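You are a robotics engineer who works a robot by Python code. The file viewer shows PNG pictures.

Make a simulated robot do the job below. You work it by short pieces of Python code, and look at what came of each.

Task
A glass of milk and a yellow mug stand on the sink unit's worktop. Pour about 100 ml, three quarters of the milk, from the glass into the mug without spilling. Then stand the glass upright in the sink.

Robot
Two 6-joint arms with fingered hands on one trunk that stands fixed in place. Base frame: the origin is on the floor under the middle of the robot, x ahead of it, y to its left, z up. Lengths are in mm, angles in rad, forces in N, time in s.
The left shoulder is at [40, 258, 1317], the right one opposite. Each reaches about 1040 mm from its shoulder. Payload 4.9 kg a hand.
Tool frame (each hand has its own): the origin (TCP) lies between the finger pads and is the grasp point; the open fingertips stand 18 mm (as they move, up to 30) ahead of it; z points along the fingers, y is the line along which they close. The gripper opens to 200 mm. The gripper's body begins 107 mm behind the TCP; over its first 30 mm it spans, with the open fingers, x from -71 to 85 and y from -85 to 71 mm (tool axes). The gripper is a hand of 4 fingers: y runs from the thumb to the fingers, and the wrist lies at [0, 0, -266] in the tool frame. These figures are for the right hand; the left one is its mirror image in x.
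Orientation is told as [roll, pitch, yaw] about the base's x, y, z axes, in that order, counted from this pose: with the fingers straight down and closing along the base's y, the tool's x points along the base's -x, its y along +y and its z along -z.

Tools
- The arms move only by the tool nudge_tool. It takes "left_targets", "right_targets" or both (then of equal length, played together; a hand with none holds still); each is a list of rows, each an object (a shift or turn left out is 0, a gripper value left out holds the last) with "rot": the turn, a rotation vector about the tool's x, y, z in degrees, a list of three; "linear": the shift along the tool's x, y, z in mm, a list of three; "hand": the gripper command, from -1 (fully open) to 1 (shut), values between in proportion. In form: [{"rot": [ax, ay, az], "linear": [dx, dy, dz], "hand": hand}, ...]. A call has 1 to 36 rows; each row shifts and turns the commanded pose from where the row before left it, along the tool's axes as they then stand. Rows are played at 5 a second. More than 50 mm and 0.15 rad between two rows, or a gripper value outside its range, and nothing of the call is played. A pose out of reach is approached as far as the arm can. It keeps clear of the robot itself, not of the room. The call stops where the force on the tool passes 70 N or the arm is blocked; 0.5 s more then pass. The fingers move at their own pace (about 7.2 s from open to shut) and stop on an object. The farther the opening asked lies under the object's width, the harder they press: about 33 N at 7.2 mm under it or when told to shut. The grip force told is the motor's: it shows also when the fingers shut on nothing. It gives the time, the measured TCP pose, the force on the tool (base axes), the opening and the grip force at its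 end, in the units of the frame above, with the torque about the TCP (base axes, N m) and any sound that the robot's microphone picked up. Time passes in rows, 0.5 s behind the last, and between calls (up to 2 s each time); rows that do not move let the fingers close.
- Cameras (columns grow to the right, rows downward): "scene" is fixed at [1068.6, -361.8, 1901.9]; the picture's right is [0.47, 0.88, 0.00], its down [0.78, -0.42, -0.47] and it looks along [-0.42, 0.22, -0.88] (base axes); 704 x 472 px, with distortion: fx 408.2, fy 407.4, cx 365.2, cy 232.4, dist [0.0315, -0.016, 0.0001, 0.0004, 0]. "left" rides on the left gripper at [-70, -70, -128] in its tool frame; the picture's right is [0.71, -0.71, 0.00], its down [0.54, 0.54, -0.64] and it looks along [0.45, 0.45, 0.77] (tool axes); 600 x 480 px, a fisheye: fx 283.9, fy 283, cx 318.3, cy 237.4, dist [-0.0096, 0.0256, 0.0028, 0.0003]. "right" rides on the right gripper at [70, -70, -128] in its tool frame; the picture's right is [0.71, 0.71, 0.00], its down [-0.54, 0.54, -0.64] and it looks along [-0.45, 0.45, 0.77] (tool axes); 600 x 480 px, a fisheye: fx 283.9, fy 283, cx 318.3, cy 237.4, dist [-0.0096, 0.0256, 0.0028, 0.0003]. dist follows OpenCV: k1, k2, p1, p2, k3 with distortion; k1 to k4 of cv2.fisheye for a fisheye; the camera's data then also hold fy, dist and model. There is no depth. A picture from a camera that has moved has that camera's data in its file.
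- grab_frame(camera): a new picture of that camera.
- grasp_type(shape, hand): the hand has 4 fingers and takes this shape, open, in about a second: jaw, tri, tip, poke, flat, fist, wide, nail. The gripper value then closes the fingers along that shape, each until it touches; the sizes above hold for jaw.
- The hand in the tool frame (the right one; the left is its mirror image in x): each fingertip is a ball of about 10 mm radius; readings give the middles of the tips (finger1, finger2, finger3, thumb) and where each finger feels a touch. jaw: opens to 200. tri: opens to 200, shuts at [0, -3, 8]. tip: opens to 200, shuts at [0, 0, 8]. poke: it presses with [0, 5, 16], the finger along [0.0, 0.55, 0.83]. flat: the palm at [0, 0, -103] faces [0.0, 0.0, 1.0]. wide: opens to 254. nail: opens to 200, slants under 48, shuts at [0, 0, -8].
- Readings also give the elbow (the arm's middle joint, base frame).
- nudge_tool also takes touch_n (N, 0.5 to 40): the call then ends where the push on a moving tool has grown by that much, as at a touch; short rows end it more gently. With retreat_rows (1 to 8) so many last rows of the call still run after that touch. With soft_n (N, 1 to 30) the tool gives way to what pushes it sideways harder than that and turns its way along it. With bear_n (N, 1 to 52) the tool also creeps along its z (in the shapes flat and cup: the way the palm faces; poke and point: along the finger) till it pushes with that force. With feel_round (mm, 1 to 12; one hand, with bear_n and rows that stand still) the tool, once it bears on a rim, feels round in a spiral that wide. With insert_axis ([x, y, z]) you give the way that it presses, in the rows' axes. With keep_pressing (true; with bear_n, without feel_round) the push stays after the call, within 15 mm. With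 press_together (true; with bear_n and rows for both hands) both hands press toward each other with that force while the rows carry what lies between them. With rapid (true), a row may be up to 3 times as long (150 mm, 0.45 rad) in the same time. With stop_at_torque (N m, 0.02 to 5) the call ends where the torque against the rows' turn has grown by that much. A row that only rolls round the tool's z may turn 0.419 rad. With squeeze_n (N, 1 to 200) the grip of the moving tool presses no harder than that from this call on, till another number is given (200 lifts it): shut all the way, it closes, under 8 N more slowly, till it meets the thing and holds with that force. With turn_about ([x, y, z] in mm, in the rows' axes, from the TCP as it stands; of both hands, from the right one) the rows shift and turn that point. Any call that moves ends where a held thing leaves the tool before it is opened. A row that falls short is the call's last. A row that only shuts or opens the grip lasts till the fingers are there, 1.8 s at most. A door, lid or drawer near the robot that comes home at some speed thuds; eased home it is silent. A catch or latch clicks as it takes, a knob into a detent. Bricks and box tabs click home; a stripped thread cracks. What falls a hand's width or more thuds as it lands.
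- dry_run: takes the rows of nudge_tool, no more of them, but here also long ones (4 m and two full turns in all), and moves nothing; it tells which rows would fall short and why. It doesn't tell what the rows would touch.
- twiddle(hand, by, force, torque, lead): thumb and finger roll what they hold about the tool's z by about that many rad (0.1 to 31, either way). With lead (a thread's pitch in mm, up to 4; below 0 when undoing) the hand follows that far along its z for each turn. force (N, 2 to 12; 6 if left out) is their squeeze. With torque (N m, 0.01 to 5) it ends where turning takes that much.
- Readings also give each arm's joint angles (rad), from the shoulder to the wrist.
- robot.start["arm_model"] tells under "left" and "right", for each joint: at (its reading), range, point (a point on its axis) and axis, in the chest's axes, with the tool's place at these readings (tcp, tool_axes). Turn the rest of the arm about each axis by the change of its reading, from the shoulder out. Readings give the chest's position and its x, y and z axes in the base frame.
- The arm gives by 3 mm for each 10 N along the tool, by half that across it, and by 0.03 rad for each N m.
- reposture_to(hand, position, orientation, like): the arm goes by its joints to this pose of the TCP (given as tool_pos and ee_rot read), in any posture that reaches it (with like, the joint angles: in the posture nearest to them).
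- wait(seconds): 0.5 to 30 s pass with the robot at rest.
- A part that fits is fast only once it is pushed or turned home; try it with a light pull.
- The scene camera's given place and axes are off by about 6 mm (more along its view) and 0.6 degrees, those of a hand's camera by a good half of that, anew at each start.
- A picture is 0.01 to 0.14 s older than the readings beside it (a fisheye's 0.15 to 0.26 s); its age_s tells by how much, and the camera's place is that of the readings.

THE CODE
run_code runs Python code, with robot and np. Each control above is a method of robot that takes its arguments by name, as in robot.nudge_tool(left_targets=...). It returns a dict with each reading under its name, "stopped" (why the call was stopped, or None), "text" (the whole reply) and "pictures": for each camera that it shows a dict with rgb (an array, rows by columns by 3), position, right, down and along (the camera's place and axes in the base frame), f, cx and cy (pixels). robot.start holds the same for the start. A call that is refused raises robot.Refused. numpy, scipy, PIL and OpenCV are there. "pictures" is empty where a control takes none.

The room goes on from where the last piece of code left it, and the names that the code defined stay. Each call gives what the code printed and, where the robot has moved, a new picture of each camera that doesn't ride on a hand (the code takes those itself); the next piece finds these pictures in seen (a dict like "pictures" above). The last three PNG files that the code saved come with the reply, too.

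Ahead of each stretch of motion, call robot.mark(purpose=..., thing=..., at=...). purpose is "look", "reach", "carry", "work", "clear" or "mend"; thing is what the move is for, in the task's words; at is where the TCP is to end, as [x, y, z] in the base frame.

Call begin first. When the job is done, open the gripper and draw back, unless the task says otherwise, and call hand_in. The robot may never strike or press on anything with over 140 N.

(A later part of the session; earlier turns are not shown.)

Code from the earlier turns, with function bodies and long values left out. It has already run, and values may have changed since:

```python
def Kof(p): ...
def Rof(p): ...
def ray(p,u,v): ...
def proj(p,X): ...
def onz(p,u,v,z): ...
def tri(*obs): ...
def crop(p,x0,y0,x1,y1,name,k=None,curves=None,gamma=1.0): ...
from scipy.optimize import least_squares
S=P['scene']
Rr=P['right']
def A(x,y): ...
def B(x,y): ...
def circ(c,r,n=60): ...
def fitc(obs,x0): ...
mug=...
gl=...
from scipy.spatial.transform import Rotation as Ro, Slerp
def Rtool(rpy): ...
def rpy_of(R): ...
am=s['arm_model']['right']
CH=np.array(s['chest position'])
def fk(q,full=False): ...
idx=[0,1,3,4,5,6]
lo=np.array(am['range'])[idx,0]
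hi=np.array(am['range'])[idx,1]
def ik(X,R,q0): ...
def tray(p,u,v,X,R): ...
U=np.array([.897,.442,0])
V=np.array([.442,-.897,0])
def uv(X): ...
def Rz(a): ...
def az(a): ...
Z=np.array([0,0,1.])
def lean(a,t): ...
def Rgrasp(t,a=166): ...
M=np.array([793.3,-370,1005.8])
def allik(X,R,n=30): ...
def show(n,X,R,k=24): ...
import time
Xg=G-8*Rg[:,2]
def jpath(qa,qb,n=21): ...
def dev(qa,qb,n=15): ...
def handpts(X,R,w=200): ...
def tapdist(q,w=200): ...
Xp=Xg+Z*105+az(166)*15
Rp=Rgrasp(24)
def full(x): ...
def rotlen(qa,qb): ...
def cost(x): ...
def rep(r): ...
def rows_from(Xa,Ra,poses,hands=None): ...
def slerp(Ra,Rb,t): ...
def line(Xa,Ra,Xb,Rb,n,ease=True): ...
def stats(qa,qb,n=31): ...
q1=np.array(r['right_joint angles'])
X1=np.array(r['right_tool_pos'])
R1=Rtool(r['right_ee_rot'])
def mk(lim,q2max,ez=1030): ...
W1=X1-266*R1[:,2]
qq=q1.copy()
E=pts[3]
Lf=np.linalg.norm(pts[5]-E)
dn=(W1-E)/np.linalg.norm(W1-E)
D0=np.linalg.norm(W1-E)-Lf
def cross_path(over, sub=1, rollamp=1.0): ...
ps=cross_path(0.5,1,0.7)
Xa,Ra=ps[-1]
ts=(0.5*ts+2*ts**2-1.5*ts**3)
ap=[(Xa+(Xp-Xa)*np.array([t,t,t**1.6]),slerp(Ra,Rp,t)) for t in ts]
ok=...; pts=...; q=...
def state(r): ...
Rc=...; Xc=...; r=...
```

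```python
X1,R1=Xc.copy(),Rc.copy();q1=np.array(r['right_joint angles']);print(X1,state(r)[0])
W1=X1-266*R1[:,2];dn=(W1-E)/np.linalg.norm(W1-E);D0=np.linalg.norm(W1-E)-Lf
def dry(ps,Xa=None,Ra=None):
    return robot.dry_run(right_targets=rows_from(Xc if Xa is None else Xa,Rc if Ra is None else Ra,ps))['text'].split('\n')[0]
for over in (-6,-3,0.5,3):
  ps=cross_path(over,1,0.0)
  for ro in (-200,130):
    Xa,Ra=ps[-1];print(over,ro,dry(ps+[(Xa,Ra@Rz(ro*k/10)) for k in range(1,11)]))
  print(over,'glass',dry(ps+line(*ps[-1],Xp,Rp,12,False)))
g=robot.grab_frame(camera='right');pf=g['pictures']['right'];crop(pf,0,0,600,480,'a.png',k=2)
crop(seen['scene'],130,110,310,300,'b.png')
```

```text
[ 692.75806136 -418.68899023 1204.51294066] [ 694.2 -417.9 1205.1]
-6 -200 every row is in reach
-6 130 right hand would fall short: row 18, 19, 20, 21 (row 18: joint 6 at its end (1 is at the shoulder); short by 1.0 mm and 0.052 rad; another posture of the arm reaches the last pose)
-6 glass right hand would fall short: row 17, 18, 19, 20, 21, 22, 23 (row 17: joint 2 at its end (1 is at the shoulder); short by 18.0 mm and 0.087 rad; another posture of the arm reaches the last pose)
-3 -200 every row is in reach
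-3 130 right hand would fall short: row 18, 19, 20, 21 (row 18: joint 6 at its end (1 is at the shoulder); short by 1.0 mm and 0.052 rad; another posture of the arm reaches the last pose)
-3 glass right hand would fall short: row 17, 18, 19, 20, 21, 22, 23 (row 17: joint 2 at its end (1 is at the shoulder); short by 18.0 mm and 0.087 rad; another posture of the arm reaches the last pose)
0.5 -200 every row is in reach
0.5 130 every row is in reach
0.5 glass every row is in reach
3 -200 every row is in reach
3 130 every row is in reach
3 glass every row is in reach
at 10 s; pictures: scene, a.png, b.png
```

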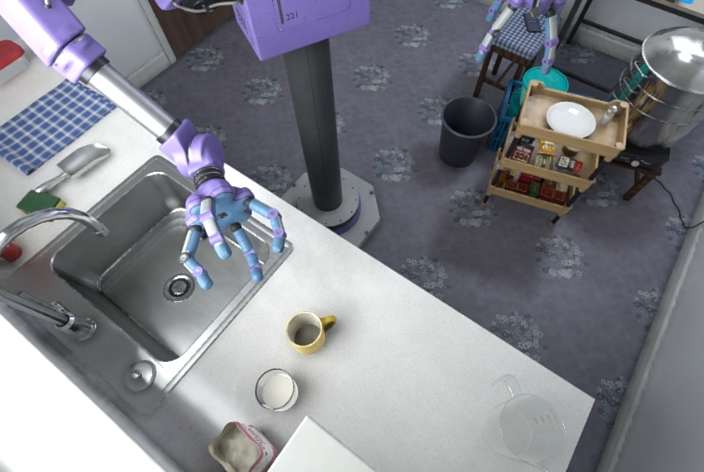

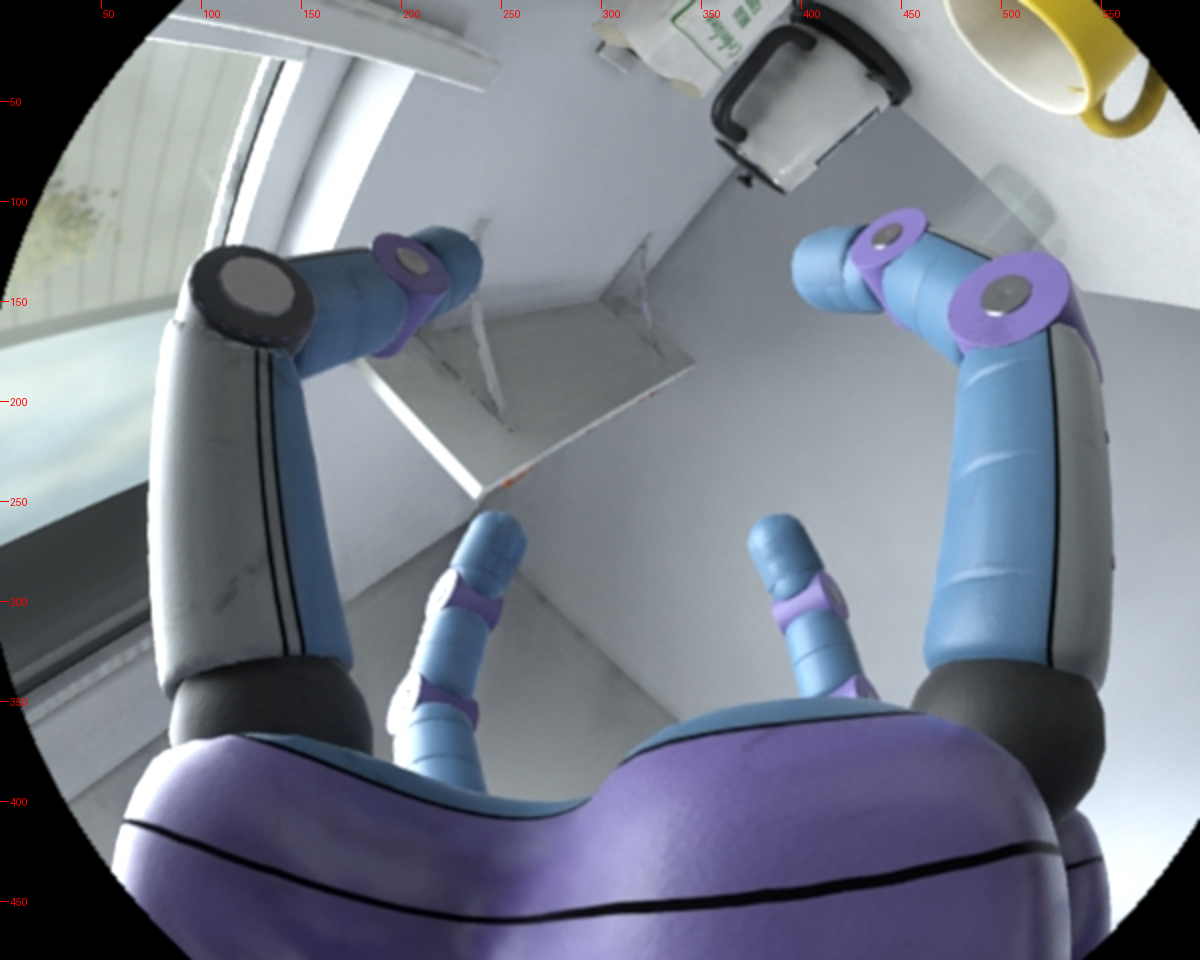

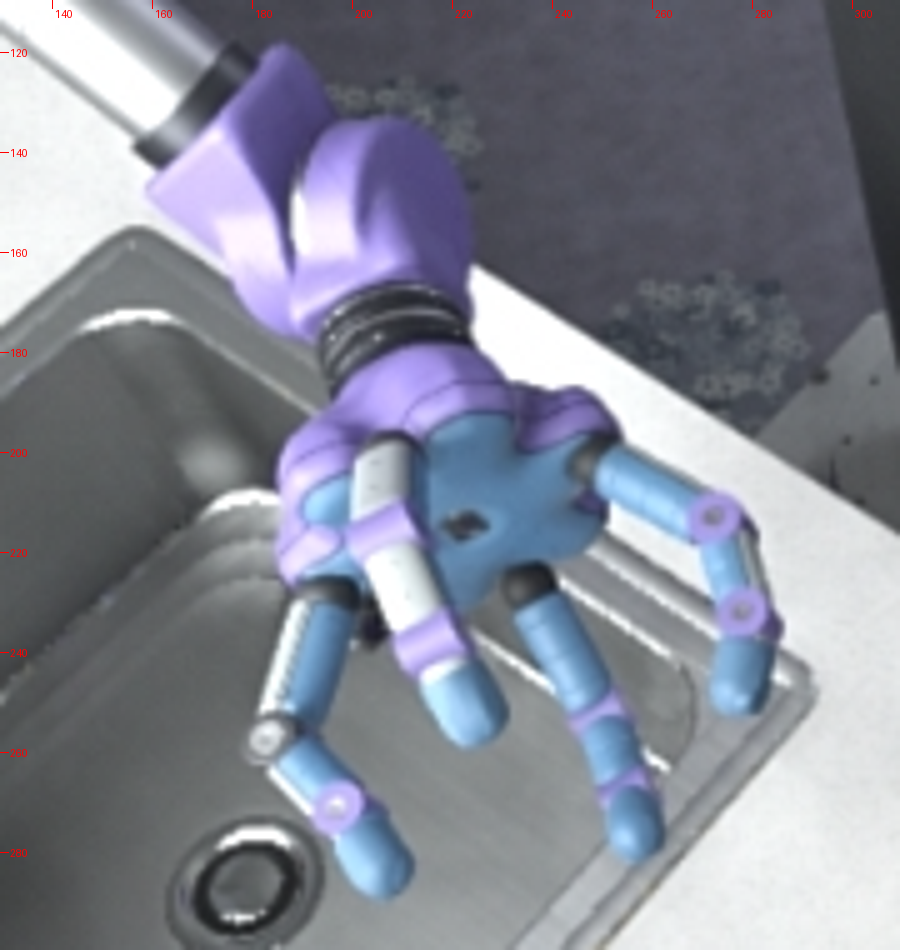

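```python
Xr,Rr_,_=state(r)
for n,(u,v),yy in [('dip',(887,234),-11),('pip',(1007,294),-12)]:
    o,d=tray(pf,u/2,v/2,Xr,Rr_);print(n,(o+d*(yy-o[1])/d[1]).round(1))
Xp=Xg+Z*112+az(166)*15
ps=cross_path(0.5,1,0.0)[:-1];Xa,Ra=ps[-1]
ap=[(Xa+(Xp-Xa)*np.array([t,t,t**1.6]),slerp(Ra,Rp,t)) for t in ts]
t_=dry(ps+ap);print(t_)
if 'every' in t_:
    robot.mark(purpose='reach',thing='glass of milk',at=Xg.round().tolist())
    r=robot.nudge_tool(right_targets=rows_from(Xc,Rc,ps+ap,-0.2));rep(r);Xc,Rc=ap[-1];print(Xc,rpy_of(Rc))
    g=robot.grab_frame(camera='right');p2=g['pictures']['right'];crop(p2,0,0,600,480,'a.png',k=2,curves=[circ(gl[0][:3],gl[0][3]),circ(mug[0][:3],mug[0][3])])
```

```text
dip [ 88.8 -11.  -12.1]
pip [ 93.7 -12.  -55.6]
every row is in reach
{'stopped': 'stopped in row 22 (right hand): the arm was blocked; the commanded pose is now the measured one', 'time': 14.8, 'right_tool_pos': [813.3, -489.1, 1099.0], 'right_ee_rot': [0.343, -0.72, -0.297], 'right_wrist_force': [0.1, -0.4, -0.9], 'right_ft_torque': [-0.03, 0.03, 0.03], 'right_gripper_width': 119.3, 'right_finger_force': 0.1, 'right_shape': 'jaw', 'right_fingertips': [[68.6, 0.0, 8.0], [-0.3, 69.8, 8.1], [-68.9, -0.6, 8.1], [0.3, -70.4, 8.0]], 'right_joint angles': [-0.85, 2.58, 0.0, 1.323, 0.405, 0.361, 0.66], 'right_elbow': [301.8, -456.3, 1502.8], "right joints allow a turn about the tool's z of": [0.0, 0.0]}
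["right joints allow a turn about the tool's z of: [0.0, 0.0]", 'stops so far: 1', 'stopped in row 22 (right hand): the arm was blocked; the commanded pose is now the measured one']
[ 859.53773069 -469.04616727 1081.41747084] [-5.55111512e-17 -4.18879020e-01 -2.44346095e-01]
at 15 s; pictures: scene, a.png
```

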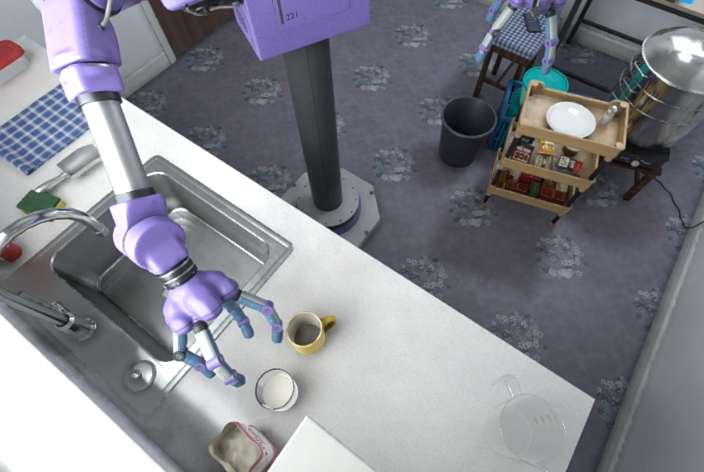

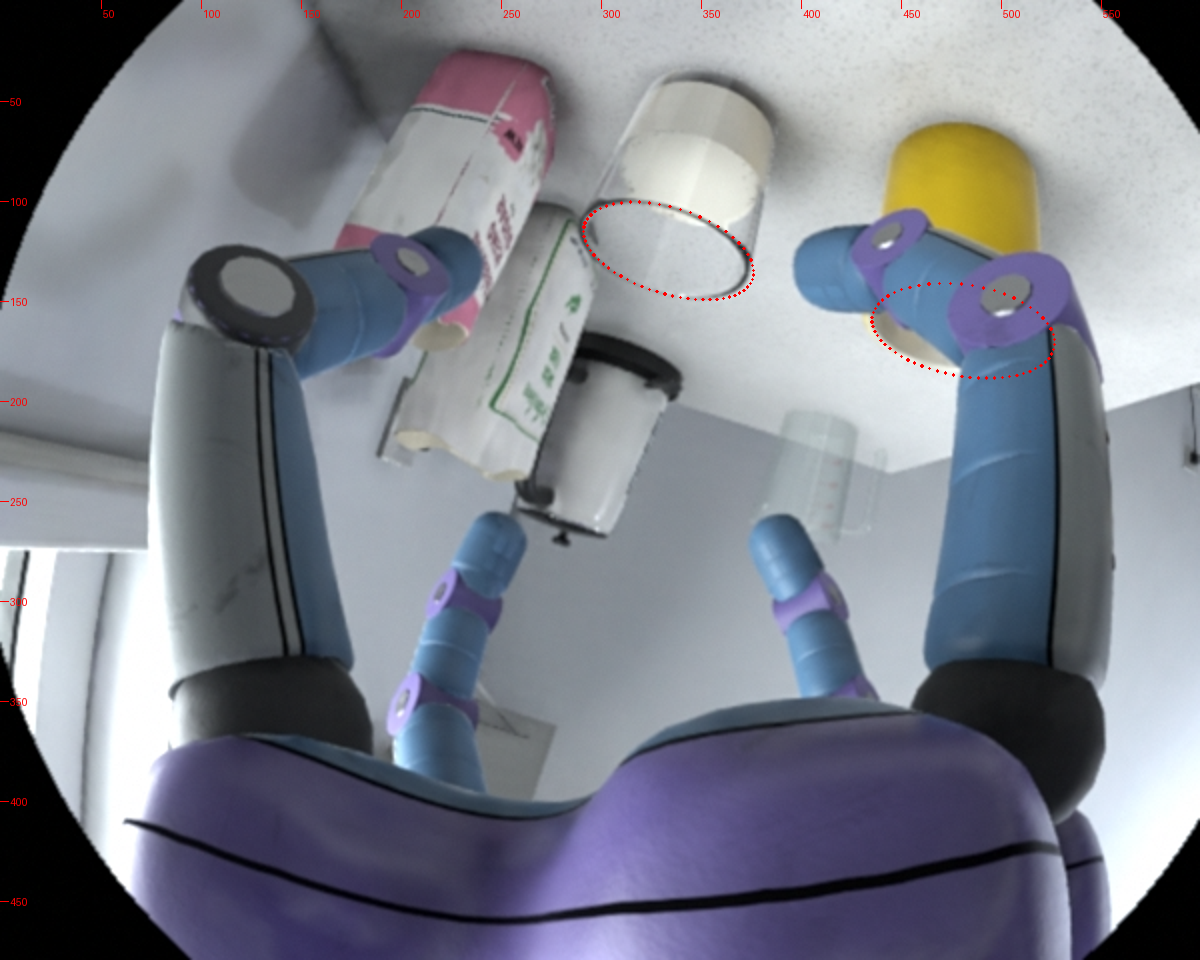

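```python
Xc,Rc,q3=state(r);print(fk(q3)[0],Xc,Rc.round(2),fk(q3,True)[2][5].round(),tapdist(q3,120))
AX=[np.array(a)/max(np.linalg.norm(a),1e-9) for a in am['axis']];PT=[np.array(p) for p in am['point']];AT=am['at']
TC=np.array(am['tcp']);TA=np.array(am['tool_axes']).T
KS=[np.array([[0,-a[2],a[1]],[a[2],0,-a[0]],[-a[1],a[0],0]]) for a in AX];K2=[k@k for k in KS];I3=np.eye(3)
def fkJ(q):
    R=I3;t=np.zeros(3);ax=[];pt=[]
    for i in idx:
        ax.append(R@AX[i]);pt.append(R@PT[i]+t);a=q[i]-AT[i]
        Q=I3+np.sin(a)*KS[i]+(1-np.cos(a))*K2[i];t=t+R@(PT[i]-Q@PT[i]);R=R@Q
    X=R@TC+t;ax=np.array(ax);pt=np.array(pt)
    return X+CH,R@TA,np.vstack([np.cross(ax,X-pt).T/1000,ax.T])
def sim(q,poses,lam,it,off=np.zeros(3),wr=1.0,sub=4):
    q=q.copy();Xa,Ra,_=fkJ(q);out=[];Wt=np.array([1,1,1,wr,wr,wr])
    for X,R in poses:
        X=X+off
        for k in range(1,sub+1):
            Xt=Xa+(X-Xa)*k/sub;Rt=slerp(Ra,R,k/sub)
            for _ in range(it):
                Y,Q,J=fkJ(q);D=Rt@Q.T
                e=np.r_[(Xt-Y)/1000,.5*(D[2,1]-D[1,2]),.5*(D[0,2]-D[2,0]),.5*(D[1,0]-D[0,1])]*Wt;J=J*Wt[:,None]
                dq=J.T@np.linalg.solve(J@J.T+lam**2*np.eye(6),e);dq*=min(1,.1/max(np.abs(dq).max(),1e-9))
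                q[idx]=np.clip(q[idx]+dq,lo-.014,hi+.014)
        Xa,Ra=X,R;out.append(q.copy())
    return np.array(out)
pa=cross_path(.5,1,.7);qs,_=ik(X1,R1,q1)
for wr in (1,.3):
 for lam in (.003,.01,.03,.06):
  for it in (1,5,25):
    o=sim(qs,pa,lam,it,wr=wr);o2=sim(qs,ps+ap,lam,it,wr=wr);print(wr,lam,it,'try1 min/end',o[:,1].min().round(2),o[-1,1].round(2),'try2',o2[-1].round(2))
```

```text
[ 813.91316928 -489.04306017 1099.96379679] [ 813.3 -489.1 1099. ] [[-0.72  0.06  0.69]
 [ 0.22  0.97  0.14]
 [-0.66  0.25 -0.71]] [ 630. -526. 1288.] 143.95103082945798
1 0.003 1 try1 min/end 0.94 0.94 try2 [ 1.17  0.27  0.    0.77  0.69 -1.86 -0.95]
1 0.003 5 try1 min/end 0.94 0.94 try2 [ 1.17  0.27  0.    0.77  0.69 -1.86 -0.95]
1 0.003 25 try1 min/end 0.94 0.94 try2 [ 1.17  0.27  0.    0.77  0.69 -1.86 -0.95]
1 0.01 1 try1 min/end 0.94 0.94 try2 [-0.84  2.58  0.    1.34  2.88 -0.35 -1.32]
1 0.01 5 try1 min/end 0.94 0.94 try2 [-1.06  2.58  0.    0.96  2.88 -0.83 -1.27]
1 0.01 25 try1 min/end 0.94 0.94 try2 [-1.06  2.58  0.    0.96  2.88 -0.84 -1.27]
1 0.03 1 try1 min/end 1.25 1.25 try2 [-0.88  2.58  0.    1.33  2.88 -0.41 -1.25]
1 0.03 5 try1 min/end 0.94 0.94 try2 [-1.05  2.58  0.    0.97  2.88 -0.83 -1.27]
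1 0.03 25 try1 min/end 0.94 0.94 try2 [-1.05  2.58  0.    0.97  2.88 -0.83 -1.27]
1 0.06 1 try1 min/end 1.67 2.09 try2 [-0.88  2.58  0.    1.34  2.88 -0.48 -1.17]
1 0.06 5 try1 min/end 0.95 0.95 try2 [-1.04  2.58  0.    1.    2.88 -0.8  -1.27]
1 0.06 25 try1 min/end 0.94 0.94 try2 [-1.04  2.58  0.    1.    2.88 -0.81 -1.26]
0.3 0.003 1 try1 min/end 0.94 0.94 try2 [ 1.17  0.27  0.    0.77  0.69 -1.86 -0.95]
0.3 0.003 5 try1 min/end 0.94 0.94 try2 [ 1.17  0.27  0.    0.77  0.69 -1.86 -0.95]
0.3 0.003 25 try1 min/end 0.94 0.94 try2 [-1.06  2.58  0.    0.96  2.88 -0.84 -1.27]
0.3 0.01 1 try1 min/end 0.94 0.94 try2 [-0.87  2.58  0.    1.3   2.88 -0.38 -1.29]
0.3 0.01 5 try1 min/end 0.94 0.94 try2 [-1.06  2.58  0.    0.96  2.88 -0.83 -1.27]
0.3 0.01 25 try1 min/end 0.94 0.94 try2 [-1.06  2.58  0.    0.96  2.88 -0.83 -1.27]
0.3 0.03 1 try1 min/end 1.59 2.18 try2 [-0.94  2.58  0.    1.22  2.88 -0.48 -1.15]
0.3 0.03 5 try1 min/end 0.94 0.94 try2 [-1.05  2.58  0.    0.98  2.88 -0.81 -1.27]
0.3 0.03 25 try1 min/end 0.94 0.94 try2 [-1.05  2.58  0.    0.98  2.88 -0.81 -1.26]
0.3 0.06 1 try1 min/end 1.69 2.06 try2 [-0.91  2.58  0.    1.36  2.4  -0.34 -0.74]
0.3 0.06 5 try1 min/end 1.58 2.2 try2 [-1.03  2.58  0.    1.02  2.88 -0.76 -1.25]
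0.3 0.06 25 try1 min/end 0.94 0.94 try2 [-1.03  2.58  0.    1.02  2.88 -0.76 -1.25]
at 15 s; pictures: none, as the robot has not moved
```

```python
from scipy.interpolate import PchipInterpolator as PI
BAG=np.array([uu*U+vv*V+Z*1050 for uu in (560,600,645) for vv in (897,955)]+[uu*U+vv*V+Z*1140 for uu in (720,800) for vv in (860,940)])
RIMS=np.vstack([circ(gl[0][:3],gl[0][3],16),circ(mug[0][:3],mug[0][3],16),BAG])
def fingers(X,R,w=120):
    r=w/2+10;p=[]
    for a in [(1,0),(0,1),(-1,0),(0,-1)]:
        ch=np.array([[57,-110],[94,-55],[r+20,-12],[r,8]])
        for s0,s1 in zip(ch,ch[1:]):
            for t in (0,.33,.66,1): c=s0+(s1-s0)*t;p.append([a[0]*c[0],a[1]*c[0],c[1]])
    p.append([78,-78,-128]);return X+np.array(p)@R.T
def clr(X,R,w=120): return np.linalg.norm(fingers(X,R,w)[:,None]-RIMS,axis=2).min()-12
def build(q5,q6,q7,c,over,qe=2.15):
    T=[0,4,8,12,16,19]
    Wp=np.array([q3,[-.70,2.44,0,1.78,(q3[4]+q5)/2,-.25,(q3[6]+q7)/2],[-.52,2.05,0,qe-.03,q5-.3*c,q6+.3*c,q7-c],[-.28,1.65,0,qe,q5,q6,q7],[-.08,1.25,0,qe,q5-.0*c,q6-.3*c,q7+c],[.1,1.02,0,qe,q5+.1,q6-.3*c-.2,q7+c*.8]])
    Q=PI(T,Wp)(np.arange(1,20));out=[]
    for q in Q:
        X,R,pts=fk(q,True);qq=q.copy();qq[1]=np.pi/2;Ee=fk(qq,True)[2][3];dn=(pts[5]-Ee);dn/=np.linalg.norm(dn)
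        out.append((X-dn*over*np.exp(-((q[1]-1.62)/.22)**2),R))
    return Q,out
def test(poses):
    o=[]
    for lam,it,wr in [(.003,5,1),(.03,2,1),(.06,1,1),(.03,1,.3),(.06,1,.3),(.06,5,.3)]:
        o.append([float(sim(q3,poses,lam,it,off=dn*k,wr=wr)[-1,1].round(2)) for k in (-2,0,2)])
    return o
for q5,q6,q7,c,over in [(.3,-.7,.1,0,0),(.3,-.7,.1,.15,0),(.3,-.7,.1,.15,1.5),(.3,-.7,.1,.3,0),(.2,-.5,.1,.1,0),(.4,-.9,.1,.2,1)]:
    Q,po=build(q5,q6,q7,c,over)
    print((q5,q6,q7,c,over),test(po),'tap',round(min(tapdist(q,120) for q in Q)),'clr',round(min(clr(*p) for p in po)),po[-1][0].round())
print(clr(Xc,Rc))
```

```text
(0.3, -0.7, 0.1, 0, 0) [[1.04, 2.12, 2.14], [1.04, 1.02, 2.14], [1.08, 1.05, 1.04], [1.05, 1.03, 1.0], [1.1, 1.07, 1.07], [1.05, 1.02, 1.0]] tap 114 clr 30 [ 694. -440. 1234.]
(0.3, -0.7, 0.1, 0.15, 0) [[1.04, 1.02, 2.14], [1.04, 1.02, 2.14], [1.08, 1.05, 1.02], [1.05, 1.03, 1.0], [1.09, 1.06, 1.03], [1.05, 1.02, 1.0]] tap 119 clr 31 [ 692. -449. 1229.]
(0.3, -0.7, 0.1, 0.15, 1.5) [[1.04, 1.02, 2.14], [1.04, 1.02, 1.0], [1.08, 1.05, 1.02], [1.05, 1.03, 1.0], [1.09, 1.06, 1.03], [1.05, 1.02, 1.0]] tap 119 clr 31 [ 692. -449. 1229.]
(0.3, -0.7, 0.1, 0.3, 0) [[1.04, 1.02, 2.14], [1.04, 1.02, 1.0], [1.08, 1.05, 1.02], [1.05, 1.03, 1.0], [1.09, 1.06, 1.03], [1.05, 1.02, 1.0]] tap 122 clr 31 [ 690. -459. 1225.]
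(0.2, -0.5, 0.1, 0.1, 0) [[1.04, 1.02, 2.14], [1.04, 1.02, 1.0], [1.08, 1.05, 1.03], [1.05, 1.03, 1.0], [1.09, 1.06, 1.04], [1.05, 1.02, 1.0]] tap 133 clr 32 [ 696. -415. 1264.]
(0.4, -0.9, 0.1, 0.2, 1) [[1.04, 1.02, 2.14], [1.04, 1.02, 1.0], [1.07, 1.04, 1.02], [1.05, 1.03, 1.0], [1.09, 1.06, 1.03], [1.05, 1.02, 1.0]] tap 94 clr 30 [ 680. -480. 1195.]
65.74722332293031
at 15 s; pictures: none, as the robot has not moved
```

```python
Q,po=build(.25,-.6,.1,.2,2.0)
po=[(X+Z*25*np.sin(np.pi*min(1,(i+1)/9))**2,R) for i,(X,R) in enumerate(po)]
rows=rows_from(Xc,Rc,po)
def lim(rows): return max(np.linalg.norm(w['linear']) for w in rows),np.radians(max(np.linalg.norm(w['rot']) for w in rows))
print([p[0].round().tolist() for p in po]);print([round(clr(*p)) for p in po],lim(rows),test(po));print(dry(po))
if lim(rows)[0]<50 and lim(rows)[1]<.15 and min(clr(*p) for p in po)>35:
    robot.mark(purpose='mend',thing='glass of milk (bring the elbow down to reach it)',at=po[-1][0].round().tolist())
    r=robot.nudge_tool(right_targets=rows);rep(r);Xc,Rc=po[-1];print(Xc,rpy_of(Rc))
```

```text
[[793.0, -489.0, 1082.0], [770.0, -490.0, 1075.0], [746.0, -487.0, 1074.0], [723.0, -478.0, 1074.0], [696.0, -462.0, 1067.0], [668.0, -441.0, 1056.0], [649.0, -420.0, 1051.0], [643.0, -413.0, 1057.0], [647.0, -417.0, 1074.0], [651.0, -420.0, 1096.0], [656.0, -423.0, 1117.0], [661.0, -426.0, 1137.0], [666.0, -428.0, 1153.0], [671.0, -427.0, 1166.0], [676.0, -426.0, 1180.0], [681.0, -425.0, 1196.0], [686.0, -427.0, 1214.0], [691.0, -432.0, 1230.0], [695.0, -437.0, 1245.0]]
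[67, 51, 47, 53, 68, 90, 96, 109, 114, 116, 124, 122, 121, 121, 127, 136, 147, 159, 171] (np.float64(36.88051543350338), np.float64(0.18401416549096375)) [[1.18, 1.08, 1.04], [1.04, 1.02, 1.0], [1.08, 1.05, 1.02], [1.05, 1.03, 1.0], [1.09, 1.06, 1.03], [1.05, 1.02, 1.0]]
right hand would fall short: row 1, 2, 3, 4, 5, 6, 7, 8, 9, 10, 11, 12, 13, 14, 15, 16, 17, 18, 19 (row 1: joint 2 at its end (1 is at the shoulder); short by 26.0 mm and 0.175 rad; another posture of the arm reaches the last pose)
at 15 s; pictures: scene
```

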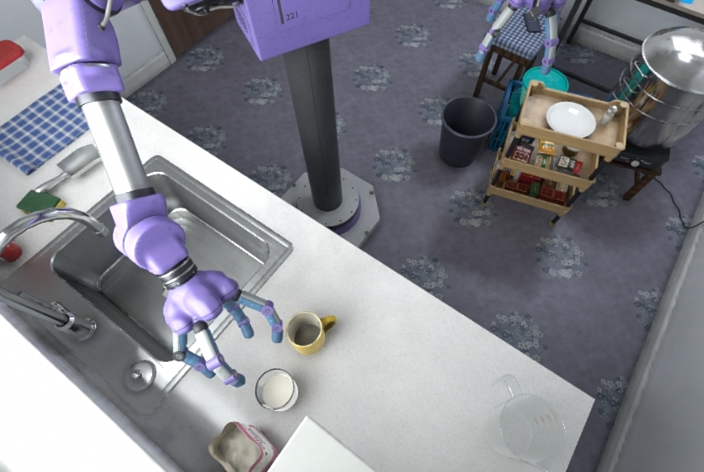

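```python
g=robot.grab_frame(camera='right');rep(g)
d=robot.dry_run(right_targets=[{'linear':[0,0,0]}]);print(d['text'])
print((Xc+np.array(r['right_fingertips'])@Rc.T).round())
print(dry(po[:1]));print(dry(line(Xc,Rc,Xc+[-100,-10,20],Rc,5,False)))
```

```text
{'stopped': None}
['taken']
every row is in reach
right fingertips at the last pose, as now bent (base frame): [[770.0, -473.0, 1049.0], [824.0, -420.0, 1113.0], [870.0, -503.0, 1141.0], [816.0, -555.0, 1077.0]]
[[ 770. -473. 1048.]
 [ 824. -421. 1111.]
 [ 868. -504. 1139.]
 [ 814. -556. 1075.]]
right hand would fall short: row 1 (row 1: joint 2 at its end (1 is at the shoulder); short by 26.0 mm and 0.175 rad; another posture of the arm reaches the last pose)
every row is in reach
at 15 s; pictures: scene
```

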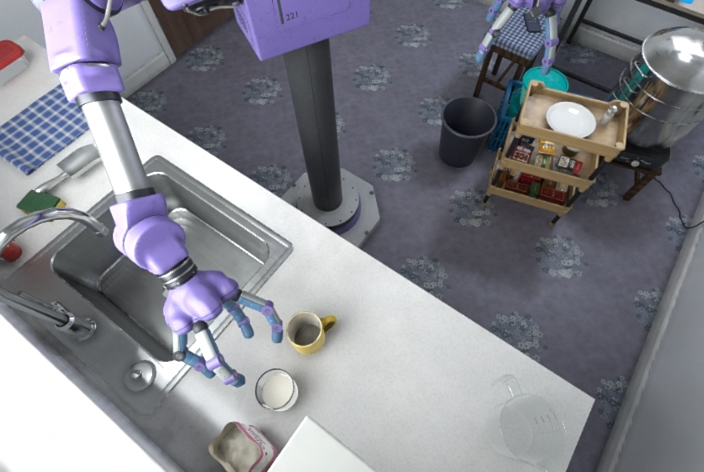

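```python
Xc=Xc+np.array([.7,.7,1.3])
def build(q5,q6,q7,c,over,qe=2.13,up=.12):
    T=[0,5,9,13,17,20]
    Wp=np.array([q3,[-.70+up,2.34,0,1.83,(q3[4]+q5)/2,-.22,(q3[6]+q7)/2],[-.50+up,2.02,0,qe-.04,q5-.3*c,q6+.3*c,q7-c],[-.28+up*.8,1.65,0,qe,q5,q6,q7],[-.08+up*.4,1.25,0,qe,q5,q6-.3*c,q7+c],[.1,1.02,0,qe,q5+.2,q6-.3*c-.2,q7+c*.5]])
    Q=PI(T,Wp)(np.arange(1,T[-1]+1));out=[]
    for q in Q:
        X,R,pts=fk(q,True);R=Ro.from_matrix(R).as_matrix();qq=q.copy();qq[1]=np.pi/2;Ee=fk(qq,True)[2][3];dn=(pts[5]-Ee);dn/=np.linalg.norm(dn)
        out.append((X-dn*over*np.exp(-((q[1]-1.62)/.22)**2),R))
    return Q,out
Q,po=build(.25,-.6,.1,.2,1.8)
rows=rows_from(Xc,Rc,po)
print([p[0].round().tolist() for p in po]);print([round(clr(*p)) for p in po],lim(rows),test(po),min(tapdist(q,120) for q in Q));print(dry(po))
for k in (1,2,3,4,5,6):print(k,Q[k-1].round(2),dry(po[:k]))
```

```text
[[793.0, -489.0, 1092.0], [771.0, -487.0, 1087.0], [752.0, -484.0, 1086.0], [734.0, -478.0, 1088.0], [719.0, -471.0, 1094.0], [705.0, -461.0, 1101.0], [693.0, -448.0, 1111.0], [684.0, -436.0, 1125.0], [680.0, -432.0, 1142.0], [680.0, -434.0, 1159.0], [679.0, -434.0, 1173.0], [679.0, -435.0, 1186.0], [680.0, -438.0, 1198.0], [682.0, -440.0, 1206.0], [684.0, -440.0, 1211.0], [686.0, -438.0, 1216.0], [689.0, -437.0, 1223.0], [693.0, -438.0, 1229.0], [696.0, -439.0, 1228.0], [698.0, -436.0, 1225.0]]
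[70, 72, 66, 68, 73, 82, 92, 104, 116, 131, 143, 144, 147, 148, 147, 147, 152, 156, 157, 156] (np.float64(22.976658454807364), np.float64(0.18861105819777613)) [[1.04, 1.02, 2.14], [1.04, 1.02, 1.0], [1.08, 1.05, 1.03], [1.05, 1.03, 1.01], [1.09, 1.06, 1.03], [1.04, 1.02, 1.0]] 123.12797340854922
right hand would fall short: row 14 (row 14: the arm can't take that pose from this posture; short by 8.0 mm and 0.14 rad; another posture of the arm reaches the last pose)
1 [-0.79  2.55  0.    1.44  0.4   0.23  0.63] every row is in reach
2 [-0.74  2.5   0.    1.55  0.38  0.1   0.58] every row is in reach
3 [-0.69  2.45  0.    1.65  0.37 -0.01  0.52] every row is in reach
4 [-0.63  2.4   0.    1.75  0.35 -0.12  0.46] every row is in reach
5 [-0.58  2.34  0.    1.83  0.33 -0.22  0.38] every row is in reach
6 [-0.53  2.27  0.    1.91  0.29 -0.32  0.26] every row is in reach
at 15 s; pictures: scene
```

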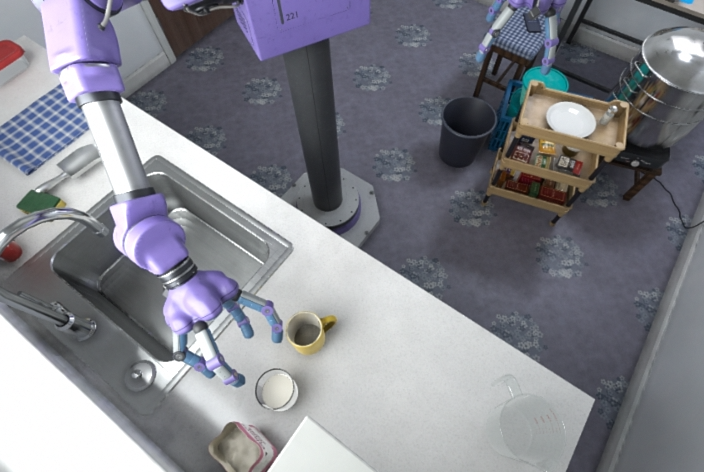

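```python
def resample(Xa,Ra,po,n):
    Xs=np.array([Xa]+[p[0] for p in po]);Rs_=Ro.from_matrix([Ra]+[p[1] for p in po]);t=np.arange(len(Xs));tt=np.linspace(0,t[-1],n+1)[1:]
    return list(zip(PI(t,Xs)(tt),Slerp(t,Rs_)(tt).as_matrix()))
Q,po=build(.25,-.6,.3,.17,1.3);po=resample(Xc,Rc,po,25)
rows=rows_from(Xc,Rc,po)
print(min(clr(*p) for p in po),lim(rows),test(po),min(tapdist(q,120) for q in Q));print(dry(po))
if lim(rows)[1]<.15 and min(clr(*p) for p in po)>35:
    robot.mark(purpose='mend',thing='glass of milk (bring the elbow down to reach it)',at=po[-1][0].round().tolist())
    r=robot.nudge_tool(right_targets=rows);rep(r);Xc,Rc=po[-1];print(Xc,rpy_of(Rc))
```

```text
67.81856095402978 (np.float64(18.64276008879299), np.float64(0.13157330106244114)) [[1.04, 1.02, 2.14], [1.04, 1.02, 1.0], [1.07, 1.04, 1.02], [1.05, 1.03, 1.0], [1.08, 1.05, 1.02], [1.04, 1.02, 1.0]] 123.12796513177204
right hand would fall short: row 17 (row 17: the arm can't take that pose from this posture; short by 5.0 mm and 0.07 rad; another posture of the arm reaches the last pose)
{'stopped': None, 'time': 20.2, 'right_tool_pos': [699.3, -434.9, 1224.4], 'right_ee_rot': [1.435, -0.671, -1.538], 'right_wrist_force': [0.9, 0.3, 0.3], 'right_ft_torque': [-0.01, 0.03, 0.0], 'right_gripper_width': 119.3, 'right_finger_force': 0.1, 'right_shape': 'jaw', 'right_fingertips': [[68.6, 0.0, 8.0], [-0.3, 69.8, 8.1], [-68.9, -0.6, 8.1], [0.3, -70.4, 8.0]], 'right_joint angles': [0.091, 1.028, 0.0, 2.126, 0.436, -0.833, 0.396], 'right_elbow': [90.6, -578.2, 1127.0], "right joints allow a turn about the tool's z of": [2.618, -3.316]}
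["right joints allow a turn about the tool's z of: [2.618, -3.316]", 'stops so far: 1']
[ 698.38628855 -434.57076959 1225.76659626] [ 1.42797276 -0.67089292 -1.53668298]
at 20 s; pictures: scene
```

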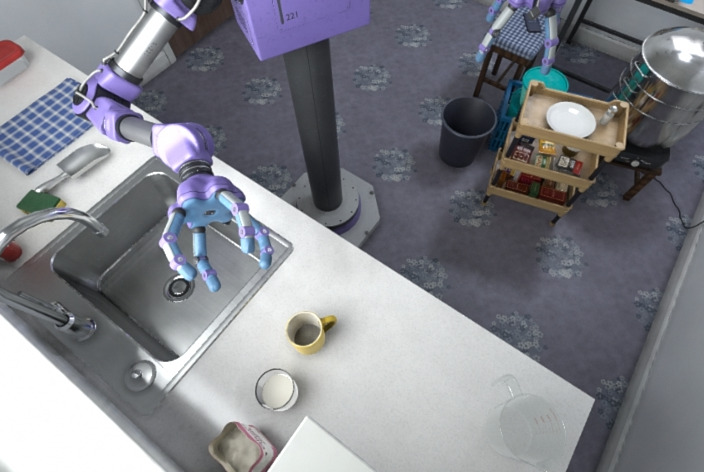

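```python
crop(p2,275,25,400,160,'a.png',k=8)
crop(p2,420,45,545,200,'b.png',k=7)
```

```text
at 20 s; pictures: a.png, b.png
```

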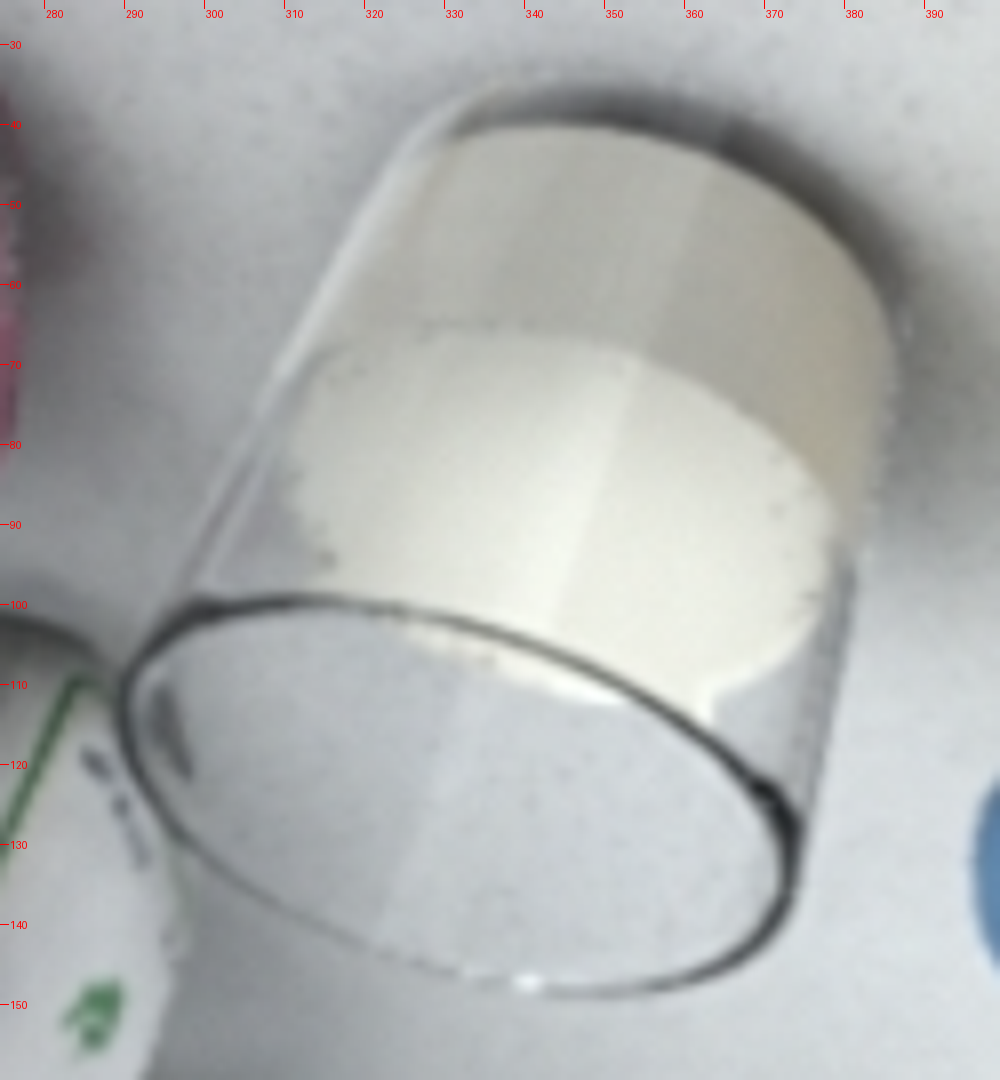

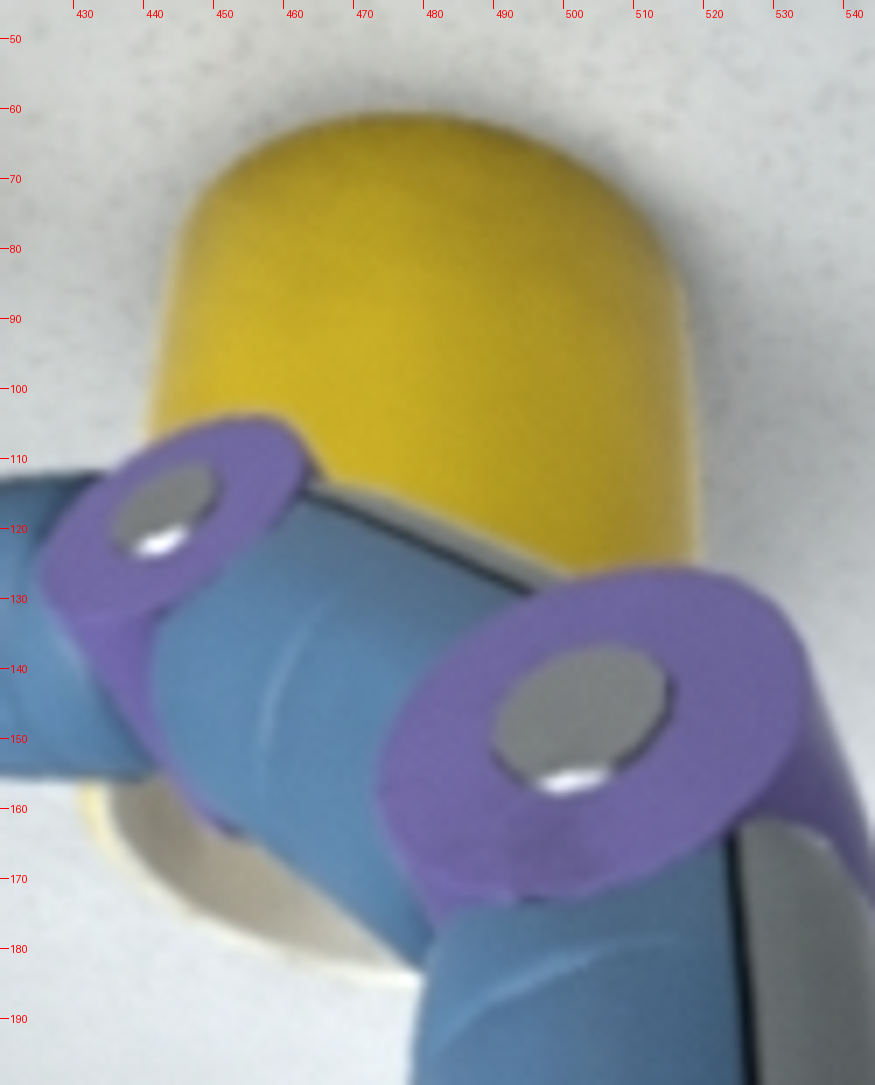

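```python
def CC(x0,y0,k,pts): return [(x0+x/k-.5,y0+y/k-.5) for x,y in pts]
def pixres(p,pts,c,r):
    uvs=proj(p,circ(c,r,720));return [np.linalg.norm(uvs-np.array(q),axis=1).min()*np.sign(np.hypot(*(onz(p,*q,c[2])[:2]-c[:2]))-r) for q in pts]
rimS=CC(235,295,8,[(330,592),(168,765),(310,914),(470,735),(220,642),(430,635),(205,868),(420,850)])
rimR=CC(180,235,6,[(385,352),(440,372),(470,410),(440,450)])
rim2=CC(275,25,8,[(122,710),(180,625),(330,602),(540,648),(720,745),(793,850),(740,965),(590,993),(380,948),(190,845)])
mk2=CC(275,25,8,[(290,460),(330,355),(470,322),(630,358),(770,435),(838,540),(800,645),(600,703),(490,668),(325,570)])
mkS=CC(235,295,8,[(360,632),(218,785),(265,675),(435,660),(245,865)])
mb2=CC(275,25,8,[(450,140),(560,124),(700,155),(820,235),(885,330)])
gb2=CC(275,25,8,[(480,95),(600,88),(750,130),(860,225)])
def f(x):
    c=lambda z:np.array([x[0],x[1],z]);rr=lambda z:x[3]-1-(x[2]-z)*x[7]
    return np.r_[pixres(S,rimS,c(x[2]),x[3]),pixres(Rr,rimR,c(x[2]),x[3]),pixres(p2,rim2,c(x[2]),x[3]),pixres(p2,mk2,c(x[4]),rr(x[4])),pixres(S,mkS,c(x[4]),rr(x[4])),pixres(p2,mb2,c(x[5]),rr(x[5])),pixres(p2,gb2,c(x[6]),rr(x[6])+2)]
o=least_squares(f,[877,-473,1002,38,958,920,914,.04],diff_step=1e-4);print(o.x.round(3),o.fun.round(1));gx=o.x
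rr=lambda z:gx[3]-1-(gx[2]-z)*gx[7];print('vol',np.pi*rr((gx[4]+gx[5])/2)**2*(gx[4]-gx[5])/1000)
Rg=Rgrasp(22);G=np.array([gx[0],gx[1],gx[2]-37]);Xg=G-8*Rg[:,2]
for w in (120,108):
  for a in (160,166,172):
    R=Rgrasp(22,a);F=np.vstack([fingers(G-8*R[:,2]+Z*h,R,w) for h in range(0,110,10)])
    dm=np.hypot(np.maximum(0,np.linalg.norm(F[:,:2]-M[:2],axis=1)-42),np.maximum(0,F[:,2]-1007)).min()-12
    dg=np.hypot(np.maximum(0,np.linalg.norm(F[:,:2]-G[:2],axis=1)-39),np.maximum(0,F[:,2]-1002)).min()-10
    db=np.linalg.norm(np.c_[np.maximum(0,550-F@U),np.maximum(0,890-F@V),np.maximum(0,F[:,2]-1070)],axis=1).min()-12
    print(w,a,'mug',round(dm),'glass',round(dg),'bag',round(db),'low',round(F[:,2].min()-10))
Xp=Xg+Z*90+az(166)*4;Rp=Rgrasp(22)
ts=np.linspace(0,1,17)[1:];ts=(0.5*ts+2*ts**2-1.5*ts**3)
ap=[(Xc+(Xp-Xc)*np.array([t,t,t**1.8]),slerp(Rc,Rp,t)) for t in ts]
q=np.array(r['right_joint angles']);el=[]
for X,R in ap: q,e=ik(X,R,q);el.append(round(fk(q,True)[2][3][2]))
rows=rows_from(Xc,Rc,ap,-0.1);t_=dry(ap);print(el,q.round(2),[round(clr(*p)) for p in ap],lim(rows),t_)
if 'every' in t_ and min(el)>1035 and min(clr(*p) for p in ap)>18:
    robot.mark(purpose='reach',thing='glass of milk',at=Xg.round().tolist())
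    r=robot.nudge_tool(right_targets=rows);rep(r);Xc,Rc=ap[-1];print(Xc,rpy_of(Rc))
    p3=robot.grab_frame(camera='right')['pictures']['right'];crop(p3,0,0,600,480,'a.png',k=2,curves=[circ(gx[:3],gx[3]),circ(mug[0][:3],mug[0][3])])
```

```text
[ 8.779160e+02 -4.748830e+02  1.001515e+03  3.867600e+01  9.578380e+02
  9.201750e+02  9.146050e+02  6.500000e-02] [ 0.9 -1.  -0.5  1.   0.1  1.  -1.5 -0.5  0.1  0.3  0.1 -0.1  0.2  1.1
  0.2 -0.6  0.2 -0.1 -0.3  0.2 -0.1  0.6 -2.   0.6  0.3 -0.7 -0.1 -0.3
 -1.3  1.1  0.1  0.5  1.2 -0.6  0.4  1.2 -1.3  1.7  0.3 -0.6 -1.   0.5
  1.3  0.1 -0.3 -0.9]
vol 133.6255334504936
120 160 mug 16 glass 16 bag 9 low 928
120 166 mug 27 glass 16 bag 15 low 928
120 172 mug 24 glass 16 bag 10 low 928
108 160 mug 16 glass 10 bag 13 low 931
108 166 mug 27 glass 10 bag 18 low 931
108 172 mug 24 glass 10 bag 12 low 931
[1119, 1111, 1100, 1091, 1085, 1084, 1089, 1099, 1112, 1128, 1147, 1168, 1190, 1212, 1230, 1238] [ 1.26  0.26  0.    0.55  0.61 -1.74 -1.02] [165, 160, 155, 148, 138, 128, 115, 102, 87, 74, 62, 52, 46, 37, 30, 28] (np.float64(22.61813001834956), np.float64(0.11263423512968723)) every row is in reach
{'stopped': None, 'time': 23.9, 'right_tool_pos': [871.3, -473.6, 1061.3], 'right_ee_rot': [-0.001, -0.38, -0.242], 'right_wrist_force': [-0.4, -0.3, -0.3], 'right_ft_torque': [0.02, -0.02, -0.01], 'right_gripper_width': 109.7, 'right_finger_force': 0.0, 'right_shape': 'jaw', 'right_fingertips': [[63.5, 0.0, 8.0], [0.8, 64.5, 8.3], [-63.9, -0.1, 8.3], [0.4, -63.8, 8.5]], 'right_joint angles': [1.269, 0.265, 0.0, 0.543, 0.609, -1.733, -1.031], 'right_elbow': [398.1, -354.3, 1239.9], "right joints allow a turn about the tool's z of": [4.014, -1.92]}
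["right joints allow a turn about the tool's z of: [4.014, -1.92]", 'stops so far: 1']
[ 871.1267232  -473.19053281 1061.93206757] [-2.22044605e-16 -3.83972435e-01 -2.44346095e-01]
at 24 s; pictures: scene, a.png
```

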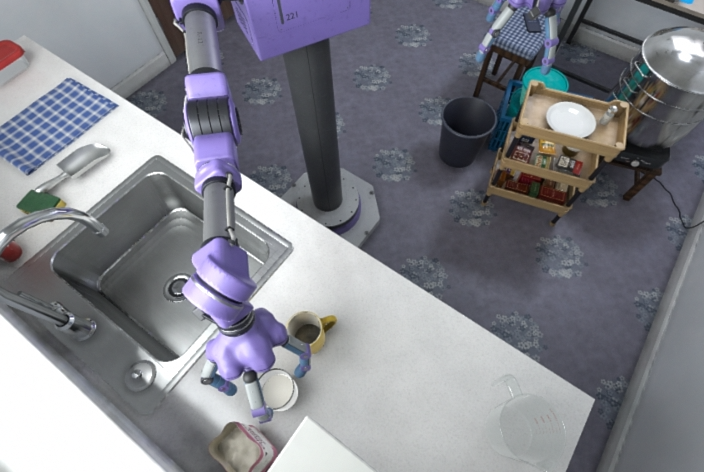

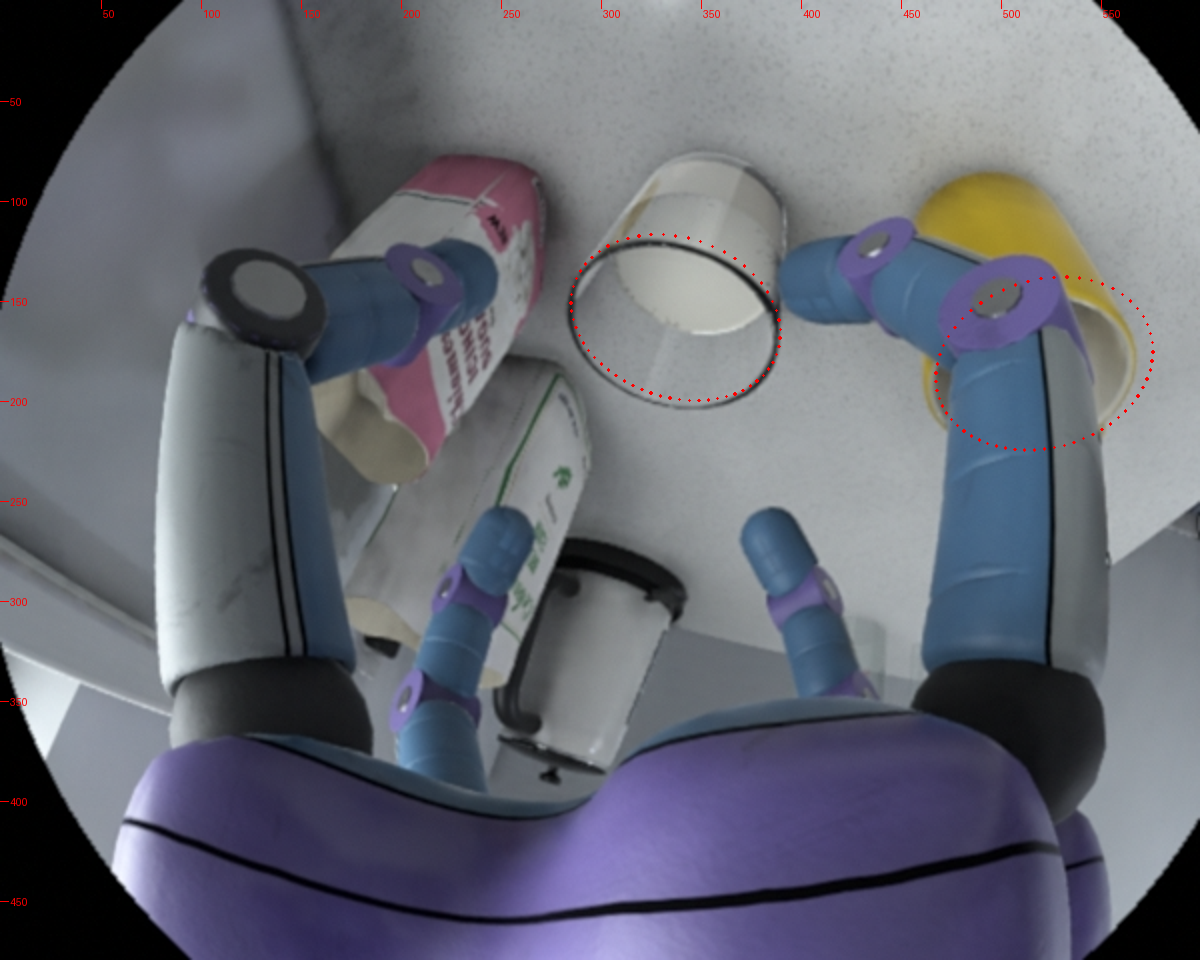

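```python
p3=robot.grab_frame(camera='right')['pictures']['right'];X3,R3,_=state(r)
from scipy.ndimage import map_coordinates,gaussian_filter
def darkring(p,c3,n=36,w=7):
    uvs=proj(p,c3);cen=uvs.mean(0);g=gaussian_filter(p['rgb'].astype(float).mean(2),.6);out=[]
    for i in range(len(uvs)):
        t=uvs[(i+1)%len(uvs)]-uvs[i-1];nn=np.array([t[1],-t[0]]);nn/=np.linalg.norm(nn)
        ss=np.arange(-w,w,.1);pts=uvs[i]+np.outer(ss,nn);v=map_coordinates(g,[pts[:,1],pts[:,0]],order=3);out.append(pts[v.argmin()])
    return out
rim3=darkring(p3,circ(gx[:3],gx[3],24))
o=least_squares(lambda x:pixres(p3,rim3,x,gx[3]),gx[:3],diff_step=1e-4,loss='soft_l1');print(o.x.round(1),o.fun.round(1));g3=o.x
o=least_squares(lambda x:pixres(p2,rim2,x,gx[3]),gx[:3],diff_step=1e-4);print(o.x.round(1))
def ball(p,c,rad=10):
    d=c-p['position'];d/=np.linalg.norm(d);a=np.cross(d,Z);a/=np.linalg.norm(a);b=np.cross(d,a);t=np.linspace(0,6.28,30)
    return c+rad*(np.outer(np.cos(t),a)+np.outer(np.sin(t),b))
tips=X3+np.array([[64.3,0,8],[0,64.3,8],[-64.3,0,8],[0,-64.3,8]])@R3.T
crop(p3,200,65,430,300,'a.png',k=5,curves=[ball(p3,t) for t in tips]+[circ(g3,gx[3])])
sc=robot.grab_frame(camera='scene')['pictures']['scene']
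crop(sc,190,295,350,455,'b.png',k=7,curves=[ball(sc,t) for t in tips]+[circ(g3,gx[3]),circ(M,40.5)])
crop(p3,440,70,590,230,'c.png',k=7)
print(R3.T@(p3['position']-X3))
```

```text
[ 880.4 -474.1 1003.1] [ 0.5  0.6  0.5  0.4 -0.1 -0.4 -0.8 -0.8 -0.5  0.9  0.9  0.3 -0.1 -0.4
 -0.3  0.2  0.6  0.1 -0.2 -0.4 -0.8 -0.3  0.2  0.6]
[ 877.  -475.7 1002.2]
[  68.58445784  -70.20512138 -128.97469936]
at 24 s; pictures: a.png, b.png, c.png
```

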